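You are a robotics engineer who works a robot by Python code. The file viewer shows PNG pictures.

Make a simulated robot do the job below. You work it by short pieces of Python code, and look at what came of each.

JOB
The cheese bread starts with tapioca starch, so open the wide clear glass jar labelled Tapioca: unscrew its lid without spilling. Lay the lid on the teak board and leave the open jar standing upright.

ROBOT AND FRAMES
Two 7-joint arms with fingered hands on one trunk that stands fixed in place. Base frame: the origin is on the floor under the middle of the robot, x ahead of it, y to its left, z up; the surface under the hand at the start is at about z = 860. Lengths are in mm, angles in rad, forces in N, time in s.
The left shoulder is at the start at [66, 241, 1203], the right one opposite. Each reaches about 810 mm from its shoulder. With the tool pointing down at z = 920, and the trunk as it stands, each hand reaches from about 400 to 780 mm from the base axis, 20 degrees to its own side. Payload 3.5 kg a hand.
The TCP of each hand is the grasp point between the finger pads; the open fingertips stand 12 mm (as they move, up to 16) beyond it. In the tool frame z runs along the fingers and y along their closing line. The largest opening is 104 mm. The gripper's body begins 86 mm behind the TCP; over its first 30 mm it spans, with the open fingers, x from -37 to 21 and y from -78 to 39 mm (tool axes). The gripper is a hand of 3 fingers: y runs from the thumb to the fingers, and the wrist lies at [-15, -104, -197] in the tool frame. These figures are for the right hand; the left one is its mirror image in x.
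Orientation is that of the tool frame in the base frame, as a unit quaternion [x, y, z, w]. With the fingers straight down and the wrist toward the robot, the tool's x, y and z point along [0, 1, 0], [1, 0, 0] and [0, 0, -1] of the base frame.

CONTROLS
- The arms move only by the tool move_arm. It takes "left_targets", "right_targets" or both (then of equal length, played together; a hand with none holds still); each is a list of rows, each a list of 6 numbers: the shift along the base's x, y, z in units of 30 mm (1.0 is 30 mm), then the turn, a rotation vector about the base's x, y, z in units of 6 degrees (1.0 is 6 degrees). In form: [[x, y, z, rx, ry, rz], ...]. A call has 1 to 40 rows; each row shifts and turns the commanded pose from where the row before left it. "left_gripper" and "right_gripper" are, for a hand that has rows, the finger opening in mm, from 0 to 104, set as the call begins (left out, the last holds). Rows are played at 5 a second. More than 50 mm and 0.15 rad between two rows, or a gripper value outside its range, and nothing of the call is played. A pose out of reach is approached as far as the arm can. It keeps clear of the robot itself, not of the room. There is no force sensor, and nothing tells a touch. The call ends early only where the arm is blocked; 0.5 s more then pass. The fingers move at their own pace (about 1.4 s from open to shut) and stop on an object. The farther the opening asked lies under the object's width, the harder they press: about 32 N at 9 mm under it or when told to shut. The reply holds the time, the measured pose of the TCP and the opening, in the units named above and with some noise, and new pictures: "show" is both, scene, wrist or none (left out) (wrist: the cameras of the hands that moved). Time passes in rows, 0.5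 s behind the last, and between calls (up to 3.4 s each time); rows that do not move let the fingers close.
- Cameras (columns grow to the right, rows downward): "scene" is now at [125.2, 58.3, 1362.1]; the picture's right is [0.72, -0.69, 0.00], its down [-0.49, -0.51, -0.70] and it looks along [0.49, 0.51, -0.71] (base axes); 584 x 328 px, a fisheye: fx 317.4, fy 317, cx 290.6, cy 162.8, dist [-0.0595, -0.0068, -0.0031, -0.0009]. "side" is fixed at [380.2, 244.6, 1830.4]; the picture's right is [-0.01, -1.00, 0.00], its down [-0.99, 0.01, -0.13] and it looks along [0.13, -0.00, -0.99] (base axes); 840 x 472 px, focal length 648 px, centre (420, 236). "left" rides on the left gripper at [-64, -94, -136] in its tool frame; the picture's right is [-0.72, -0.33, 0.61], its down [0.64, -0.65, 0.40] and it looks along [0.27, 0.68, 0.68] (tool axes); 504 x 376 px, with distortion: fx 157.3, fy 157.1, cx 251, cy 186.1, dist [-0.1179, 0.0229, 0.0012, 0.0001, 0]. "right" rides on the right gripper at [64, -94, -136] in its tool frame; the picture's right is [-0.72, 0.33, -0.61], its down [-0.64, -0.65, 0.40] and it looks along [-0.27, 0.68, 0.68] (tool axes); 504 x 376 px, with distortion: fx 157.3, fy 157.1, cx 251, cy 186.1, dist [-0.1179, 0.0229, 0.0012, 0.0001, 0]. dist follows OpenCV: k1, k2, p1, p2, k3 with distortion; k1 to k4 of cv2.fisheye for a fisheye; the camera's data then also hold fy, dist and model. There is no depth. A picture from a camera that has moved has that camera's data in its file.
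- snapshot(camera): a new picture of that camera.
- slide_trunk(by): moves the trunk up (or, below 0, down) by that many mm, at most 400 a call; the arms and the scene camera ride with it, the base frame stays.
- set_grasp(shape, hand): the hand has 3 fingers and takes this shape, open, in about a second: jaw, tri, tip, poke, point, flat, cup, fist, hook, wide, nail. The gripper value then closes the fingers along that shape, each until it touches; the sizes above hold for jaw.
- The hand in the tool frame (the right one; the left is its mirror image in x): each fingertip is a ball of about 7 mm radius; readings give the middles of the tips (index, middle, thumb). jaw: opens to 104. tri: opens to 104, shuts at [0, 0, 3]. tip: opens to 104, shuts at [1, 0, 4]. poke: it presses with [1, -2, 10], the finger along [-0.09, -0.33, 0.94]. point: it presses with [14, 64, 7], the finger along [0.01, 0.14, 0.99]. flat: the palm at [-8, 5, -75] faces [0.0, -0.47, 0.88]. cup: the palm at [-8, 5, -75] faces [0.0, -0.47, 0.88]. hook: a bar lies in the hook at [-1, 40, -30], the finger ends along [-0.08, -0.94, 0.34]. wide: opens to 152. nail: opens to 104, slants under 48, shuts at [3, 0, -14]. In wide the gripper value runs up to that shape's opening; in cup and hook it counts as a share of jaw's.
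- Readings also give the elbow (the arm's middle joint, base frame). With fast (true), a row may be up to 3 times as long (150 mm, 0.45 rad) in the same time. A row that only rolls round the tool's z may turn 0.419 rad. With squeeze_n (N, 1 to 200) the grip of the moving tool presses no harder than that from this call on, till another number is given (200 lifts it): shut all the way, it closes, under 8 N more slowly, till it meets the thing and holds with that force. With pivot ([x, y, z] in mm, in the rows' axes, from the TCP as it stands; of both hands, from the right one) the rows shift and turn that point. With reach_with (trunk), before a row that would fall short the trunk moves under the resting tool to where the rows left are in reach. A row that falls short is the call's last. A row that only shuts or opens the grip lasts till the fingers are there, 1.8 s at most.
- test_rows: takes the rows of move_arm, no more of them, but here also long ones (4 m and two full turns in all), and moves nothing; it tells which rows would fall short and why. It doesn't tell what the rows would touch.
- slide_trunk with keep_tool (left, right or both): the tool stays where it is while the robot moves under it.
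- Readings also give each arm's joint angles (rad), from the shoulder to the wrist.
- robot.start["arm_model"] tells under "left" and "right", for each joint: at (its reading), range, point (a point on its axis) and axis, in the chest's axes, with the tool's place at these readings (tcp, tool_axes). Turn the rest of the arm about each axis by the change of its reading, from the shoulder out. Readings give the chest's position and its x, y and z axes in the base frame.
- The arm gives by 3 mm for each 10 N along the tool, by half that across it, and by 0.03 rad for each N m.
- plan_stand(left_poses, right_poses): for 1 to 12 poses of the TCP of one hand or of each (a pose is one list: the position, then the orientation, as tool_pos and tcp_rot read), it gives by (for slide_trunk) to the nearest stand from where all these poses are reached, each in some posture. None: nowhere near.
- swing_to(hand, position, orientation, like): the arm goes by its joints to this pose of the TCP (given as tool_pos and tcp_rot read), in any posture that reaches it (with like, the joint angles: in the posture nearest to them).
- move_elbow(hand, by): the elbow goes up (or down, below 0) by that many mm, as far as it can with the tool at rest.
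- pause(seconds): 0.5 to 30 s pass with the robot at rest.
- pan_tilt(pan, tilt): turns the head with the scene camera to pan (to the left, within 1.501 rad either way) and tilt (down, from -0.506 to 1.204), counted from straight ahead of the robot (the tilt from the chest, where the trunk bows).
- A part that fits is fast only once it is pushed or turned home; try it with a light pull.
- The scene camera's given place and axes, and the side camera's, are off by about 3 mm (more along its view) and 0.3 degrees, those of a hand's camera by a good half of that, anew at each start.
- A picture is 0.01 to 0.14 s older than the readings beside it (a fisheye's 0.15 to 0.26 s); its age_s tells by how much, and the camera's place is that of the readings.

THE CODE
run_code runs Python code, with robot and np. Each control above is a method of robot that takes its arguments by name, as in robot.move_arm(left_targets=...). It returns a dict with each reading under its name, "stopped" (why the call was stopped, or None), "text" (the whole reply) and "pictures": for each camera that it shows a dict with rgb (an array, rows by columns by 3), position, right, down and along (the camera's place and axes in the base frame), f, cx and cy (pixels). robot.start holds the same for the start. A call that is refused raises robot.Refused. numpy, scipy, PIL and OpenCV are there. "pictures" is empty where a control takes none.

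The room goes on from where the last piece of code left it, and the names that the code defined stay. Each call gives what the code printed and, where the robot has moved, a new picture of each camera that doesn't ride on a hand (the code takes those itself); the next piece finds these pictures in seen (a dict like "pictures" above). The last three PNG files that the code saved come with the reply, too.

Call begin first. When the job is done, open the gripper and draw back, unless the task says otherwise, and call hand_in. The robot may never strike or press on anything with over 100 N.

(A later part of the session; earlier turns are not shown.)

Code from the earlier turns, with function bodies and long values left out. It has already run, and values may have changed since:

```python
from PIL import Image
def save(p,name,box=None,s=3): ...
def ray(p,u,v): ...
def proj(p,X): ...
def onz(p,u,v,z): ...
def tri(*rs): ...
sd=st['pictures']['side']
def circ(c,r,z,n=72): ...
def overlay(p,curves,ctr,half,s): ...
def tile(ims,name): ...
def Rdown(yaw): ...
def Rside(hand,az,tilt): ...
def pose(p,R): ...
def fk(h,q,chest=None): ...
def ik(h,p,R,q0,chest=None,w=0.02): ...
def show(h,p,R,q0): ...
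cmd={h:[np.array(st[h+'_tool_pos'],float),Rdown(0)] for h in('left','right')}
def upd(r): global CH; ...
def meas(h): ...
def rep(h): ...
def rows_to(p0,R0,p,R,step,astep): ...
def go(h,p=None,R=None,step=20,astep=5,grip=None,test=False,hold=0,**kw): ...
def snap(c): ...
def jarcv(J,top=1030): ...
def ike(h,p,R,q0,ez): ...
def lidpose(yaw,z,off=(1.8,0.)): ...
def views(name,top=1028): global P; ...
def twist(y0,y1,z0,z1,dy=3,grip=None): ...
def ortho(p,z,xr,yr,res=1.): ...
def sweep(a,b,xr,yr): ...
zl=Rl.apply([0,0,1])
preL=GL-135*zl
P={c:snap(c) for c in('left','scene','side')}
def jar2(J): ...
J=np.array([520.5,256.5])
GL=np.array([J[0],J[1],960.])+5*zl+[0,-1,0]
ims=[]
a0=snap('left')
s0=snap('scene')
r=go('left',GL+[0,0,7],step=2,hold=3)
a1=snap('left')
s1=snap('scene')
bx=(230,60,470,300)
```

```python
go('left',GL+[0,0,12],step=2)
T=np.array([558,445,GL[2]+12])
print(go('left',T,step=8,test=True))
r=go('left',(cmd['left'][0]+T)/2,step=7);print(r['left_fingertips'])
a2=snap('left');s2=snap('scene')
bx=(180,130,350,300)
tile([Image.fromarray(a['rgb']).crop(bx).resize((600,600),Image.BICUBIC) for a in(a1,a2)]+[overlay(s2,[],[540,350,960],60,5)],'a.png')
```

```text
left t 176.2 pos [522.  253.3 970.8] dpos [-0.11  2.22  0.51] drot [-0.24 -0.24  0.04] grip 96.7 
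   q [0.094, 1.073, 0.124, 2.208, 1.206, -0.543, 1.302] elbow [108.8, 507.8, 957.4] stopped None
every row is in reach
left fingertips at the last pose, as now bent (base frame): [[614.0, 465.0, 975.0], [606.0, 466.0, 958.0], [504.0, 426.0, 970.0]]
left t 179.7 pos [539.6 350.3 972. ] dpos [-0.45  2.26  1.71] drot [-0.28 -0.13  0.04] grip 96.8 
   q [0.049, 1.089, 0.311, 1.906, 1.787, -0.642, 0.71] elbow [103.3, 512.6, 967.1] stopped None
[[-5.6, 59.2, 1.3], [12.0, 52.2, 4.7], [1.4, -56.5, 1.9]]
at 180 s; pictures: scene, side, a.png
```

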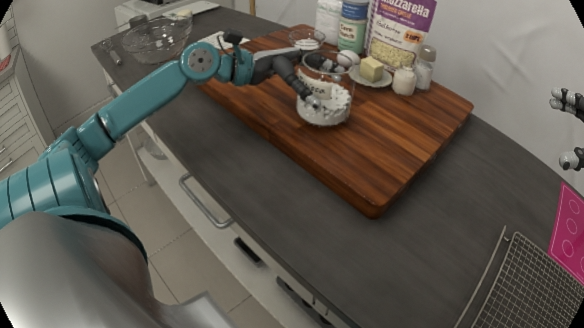

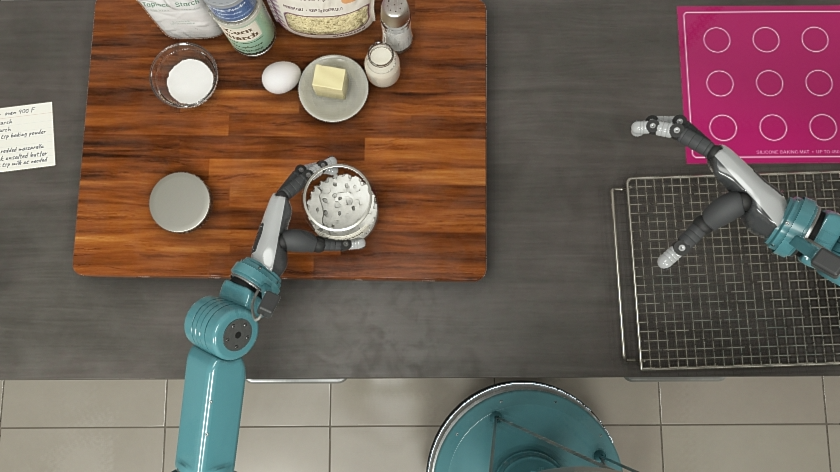

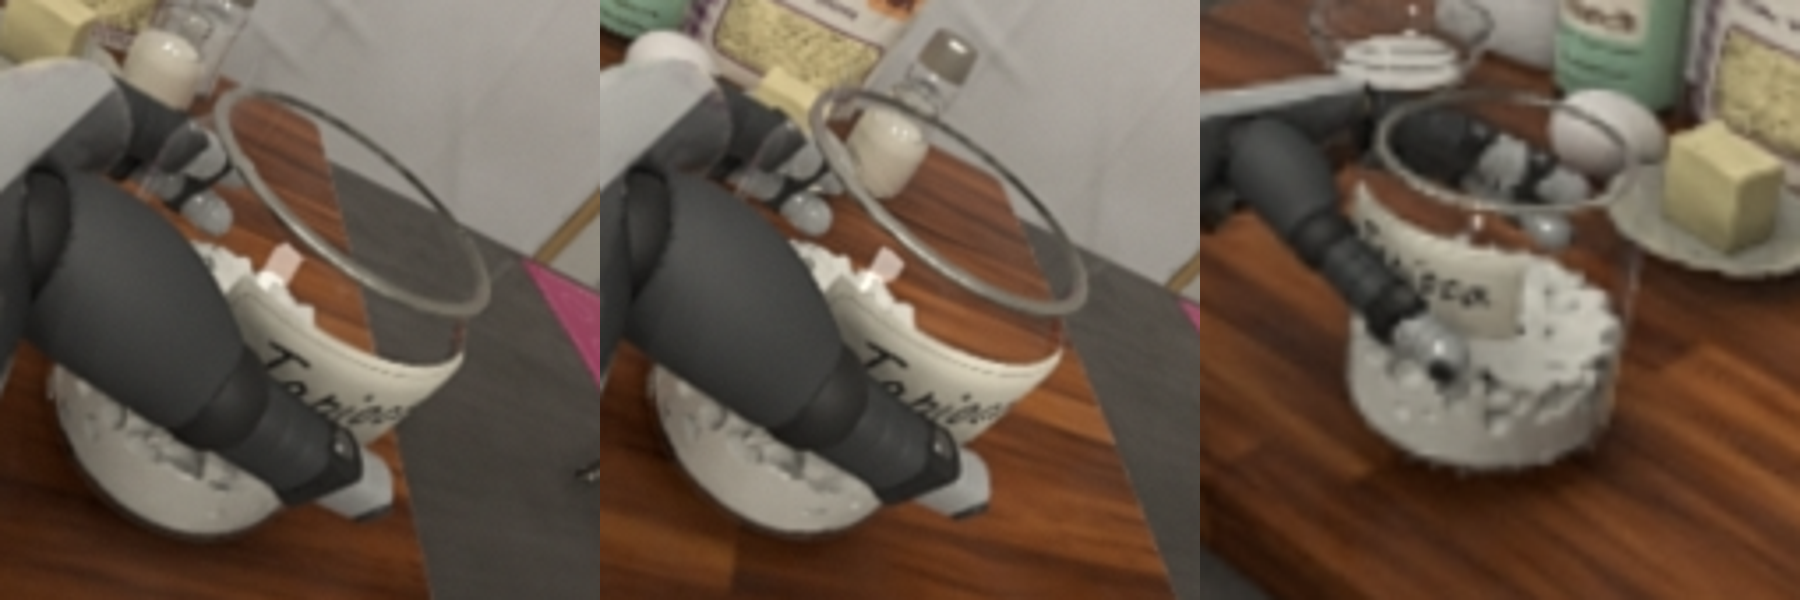

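```python
r=go('left',T,step=7)
r=go('left',T-[0,0,12.5],step=2,hold=2);print(r['left_fingertips'])
a3=snap('left');s3=snap('scene')
J=np.array([558,447.])
tile([Image.fromarray(a['rgb']).crop(bx).resize((600,600),Image.BICUBIC) for a in(a0,a3)]+[overlay(s3,jar2(J),[*J,960],50,6)],'a.png')
```

```text
left t 183.3 pos [557.6 448.2 970.8] dpos [-0.4   3.2   0.51] drot [-0.28 -0.13  0.04] grip 96.7 
   q [0.265, 1.07, 0.293, 1.494, 2.012, -0.92, 0.365] elbow [133.4, 510.4, 968.2] stopped None
left t 185.2 pos [558.7 449.6 959.7] dpos [0.7  4.6  1.91] drot [ 0.1  -0.2   0.14] grip 96.8 
   q [0.267, 1.051, 0.286, 1.475, 2.007, -0.922, 0.335] elbow [132.3, 505.9, 960.0] stopped None
[[-5.6, 59.2, 1.3], [11.4, 51.6, 5.1], [-0.1, -57.1, 2.3]]
at 185 s; pictures: scene, side, a.png
```

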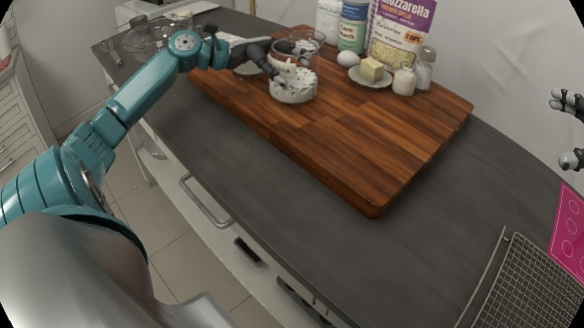

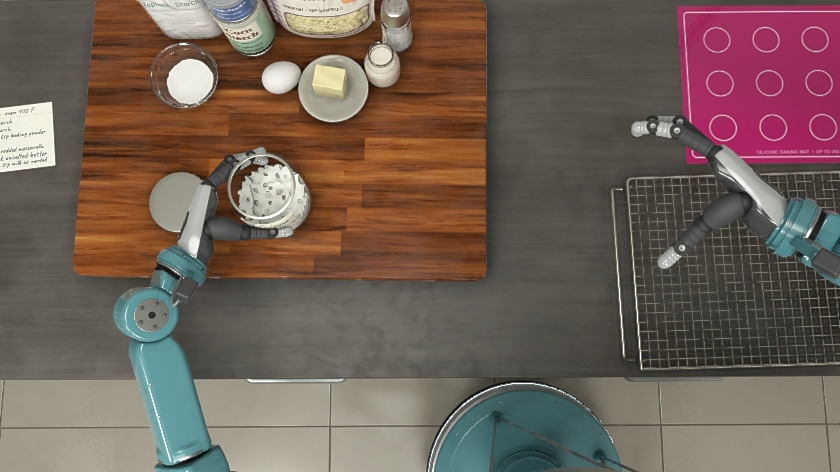

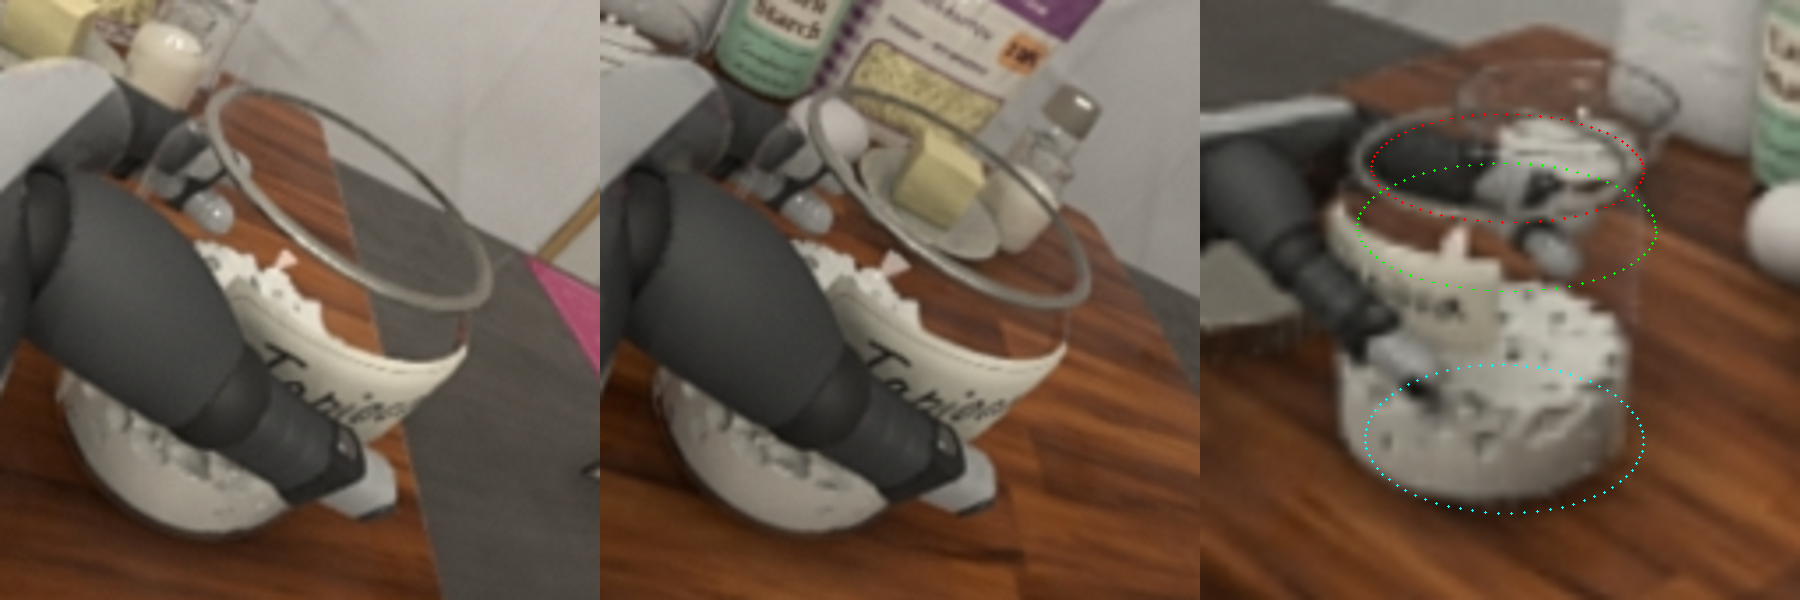

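```python
go('left',cmd['left'][0]-[0,0,1],hold=1)
for g in (104,116,138):
    r=go('left',grip=g,hold=2);print(r['left_fingertips'])
b=cmd['left'][0].copy()
print(go('left',b-110*zl+[0,0,15],step=8,test=True))
go('left',b-50*zl+[0,0,3],step=6)
go('left',b-110*zl+[0,0,15],step=10)
go('left',[450,560,1130],step=16)
upd(robot.pause(seconds=2))
P={c:snap(c) for c in('left','scene','side','right')}
tile([overlay(P['scene'],[],[555,510,950],80,5),overlay(P['left'],[],[555,480,950],110,4)],'a.png')
save(np.concatenate([sd['rgb'][0:300,40:520],P['side']['rgb'][0:300,40:520]],1),'b.png',None,2)
```

```text
left t 185.7 pos [558.6 449.5 959.6] dpos [0.6  4.5  2.81] drot [ 0.1  -0.2   0.14] grip 96.8 
   q [0.265, 1.051, 0.288, 1.477, 2.005, -0.92, 0.335] elbow [132.3, 505.9, 960.0] stopped None
left t 187.3 pos [557.7 448.8 958.1] dpos [-0.3   3.8   1.31] drot [ 0.14 -0.03  0.23] grip 102.1 
   q [0.265, 1.049, 0.284, 1.478, 2.004, -0.92, 0.337] elbow [132.3, 505.9, 960.0] stopped None
[[-5.8, 61.9, 1.4], [11.3, 55.0, 4.3], [0.2, -61.2, 1.5]]
left t 189.5 pos [557.6 449.5 957.1] dpos [-0.4   4.5   0.31] drot [0.24 0.01 0.12] grip 115.9 
   q [0.264, 1.049, 0.284, 1.48, 2.004, -0.92, 0.337] elbow [131.4, 505.8, 960.6] stopped None
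[[-5.6, 63.6, -1.4], [11.3, 64.9, 0.7], [-0.3, -65.0, -0.6]]
left t 190.7 pos [557.6 449.5 957. ] dpos [-0.4   4.5   0.21] drot [0.24 0.01 0.12] grip 137.3 
   q [0.264, 1.049, 0.284, 1.48, 2.004, -0.92, 0.337] elbow [131.4, 505.8, 960.6] stopped None
[[-6.0, 75.9, -7.7], [11.2, 75.9, -7.5], [0.3, -76.8, -8.7]]
every row is in reach
left fingertips at the last pose, as now bent (base frame): [[592.0, 577.0, 1018.0], [590.0, 582.0, 1002.0], [447.0, 527.0, 1013.0]]
left t 192.9 pos [543.1 493.6 977.2] dpos [1.17 4.45 0.31] drot [0.17 0.06 0.06] grip 137.3 
   q [0.278, 1.093, 0.365, 1.349, 2.063, -1.056, 0.271] elbow [136.0, 514.4, 976.2] stopped None
left t 194.7 pos [ 522.9  545.4 1008.7] dpos [ 0.25  3.27 -0.71] drot [0.17 0.06 0.06] grip 137.3 
   q [0.372, 1.176, 0.38, 1.143, 2.121, -1.225, 0.202] elbow [142.5, 521.3, 1000.2] stopped None
left t 196.9 pos [ 448.9  562.6 1130.7] dpos [-1.1  2.6  0.7] drot [0.24 0.01 0.12] grip 137.3 
   q [0.176, 1.292, 0.871, 1.23, 2.068, -1.461, 0.463] elbow [114.6, 537.3, 1039.1] stopped None
at 199 s; pictures: scene, side, a.png, b.png
```

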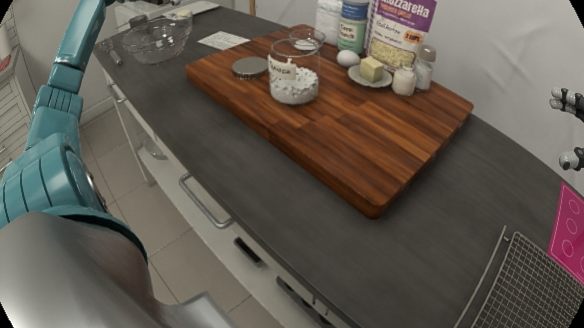

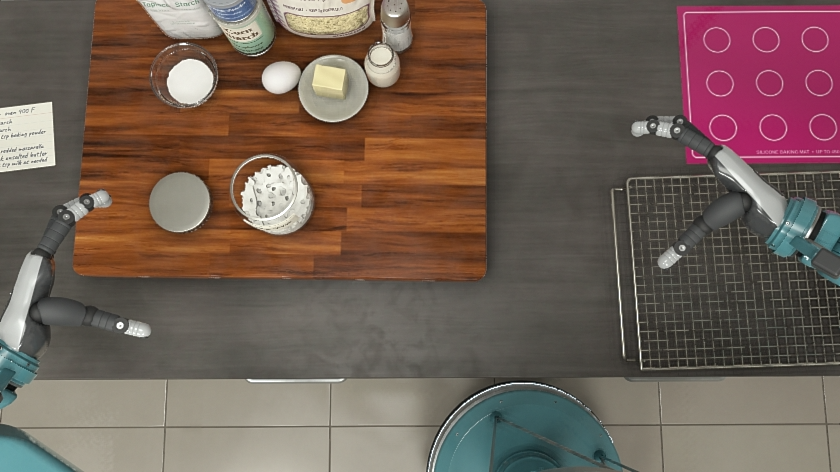

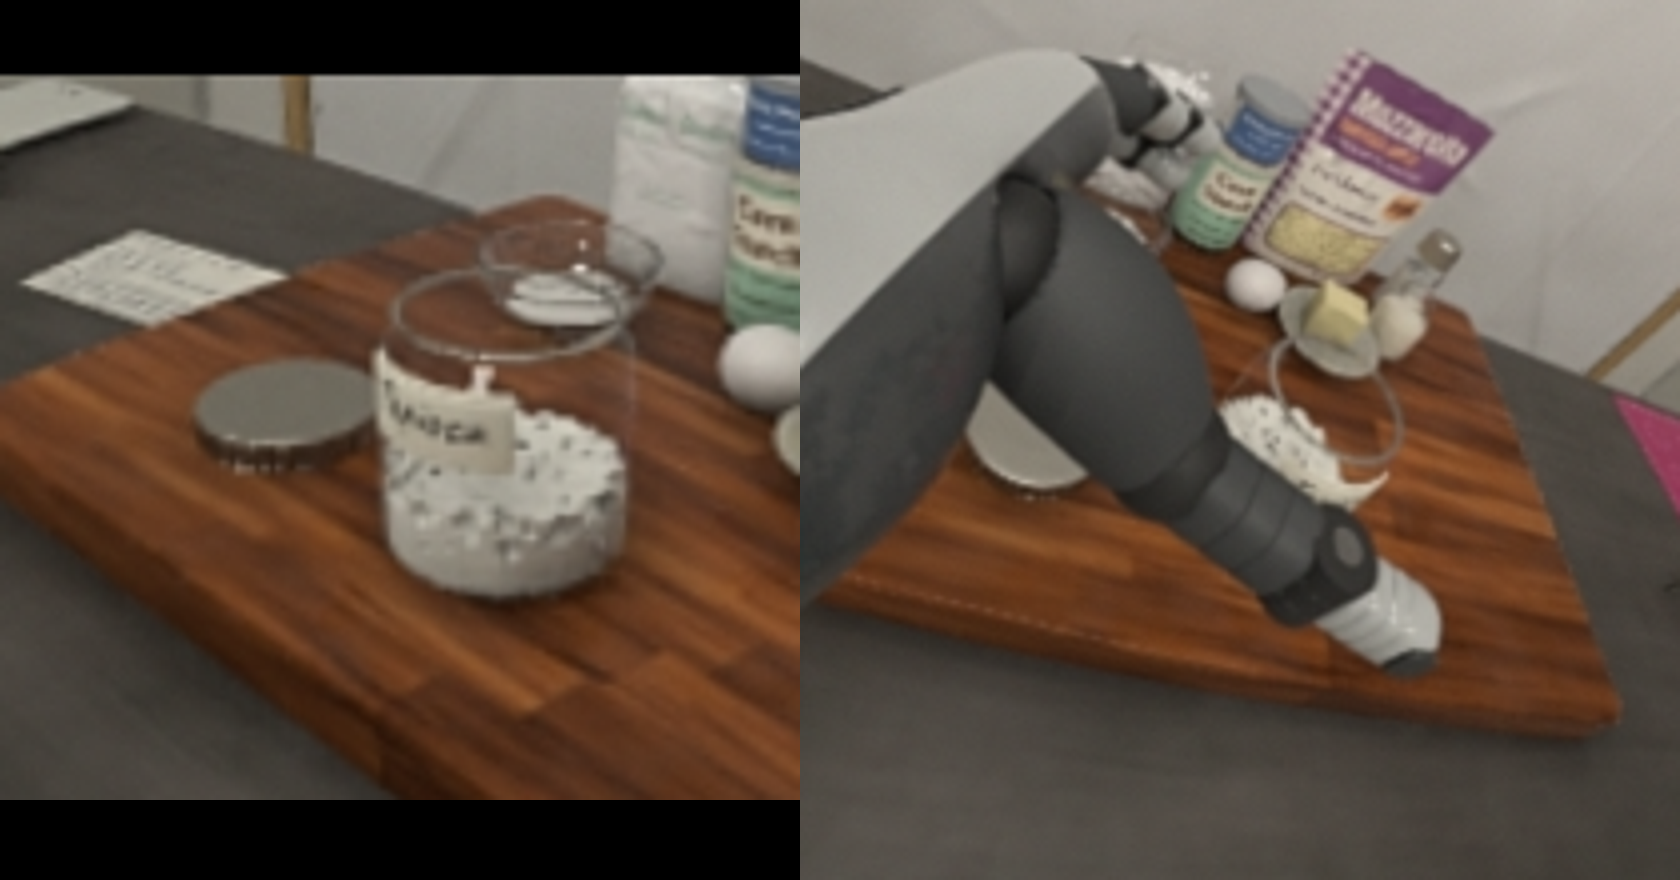

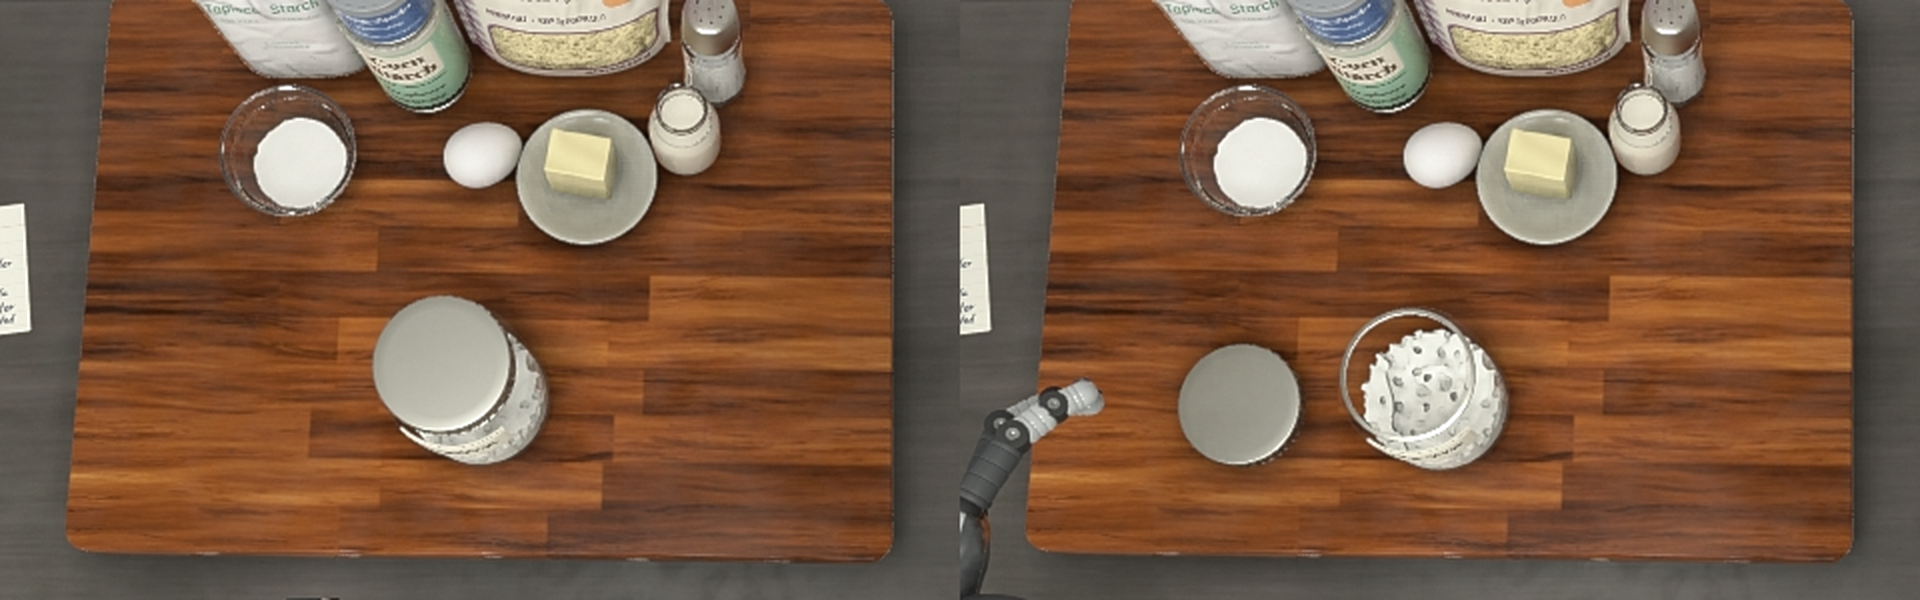

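Request:
hand_in()

```text
Handed in.
```

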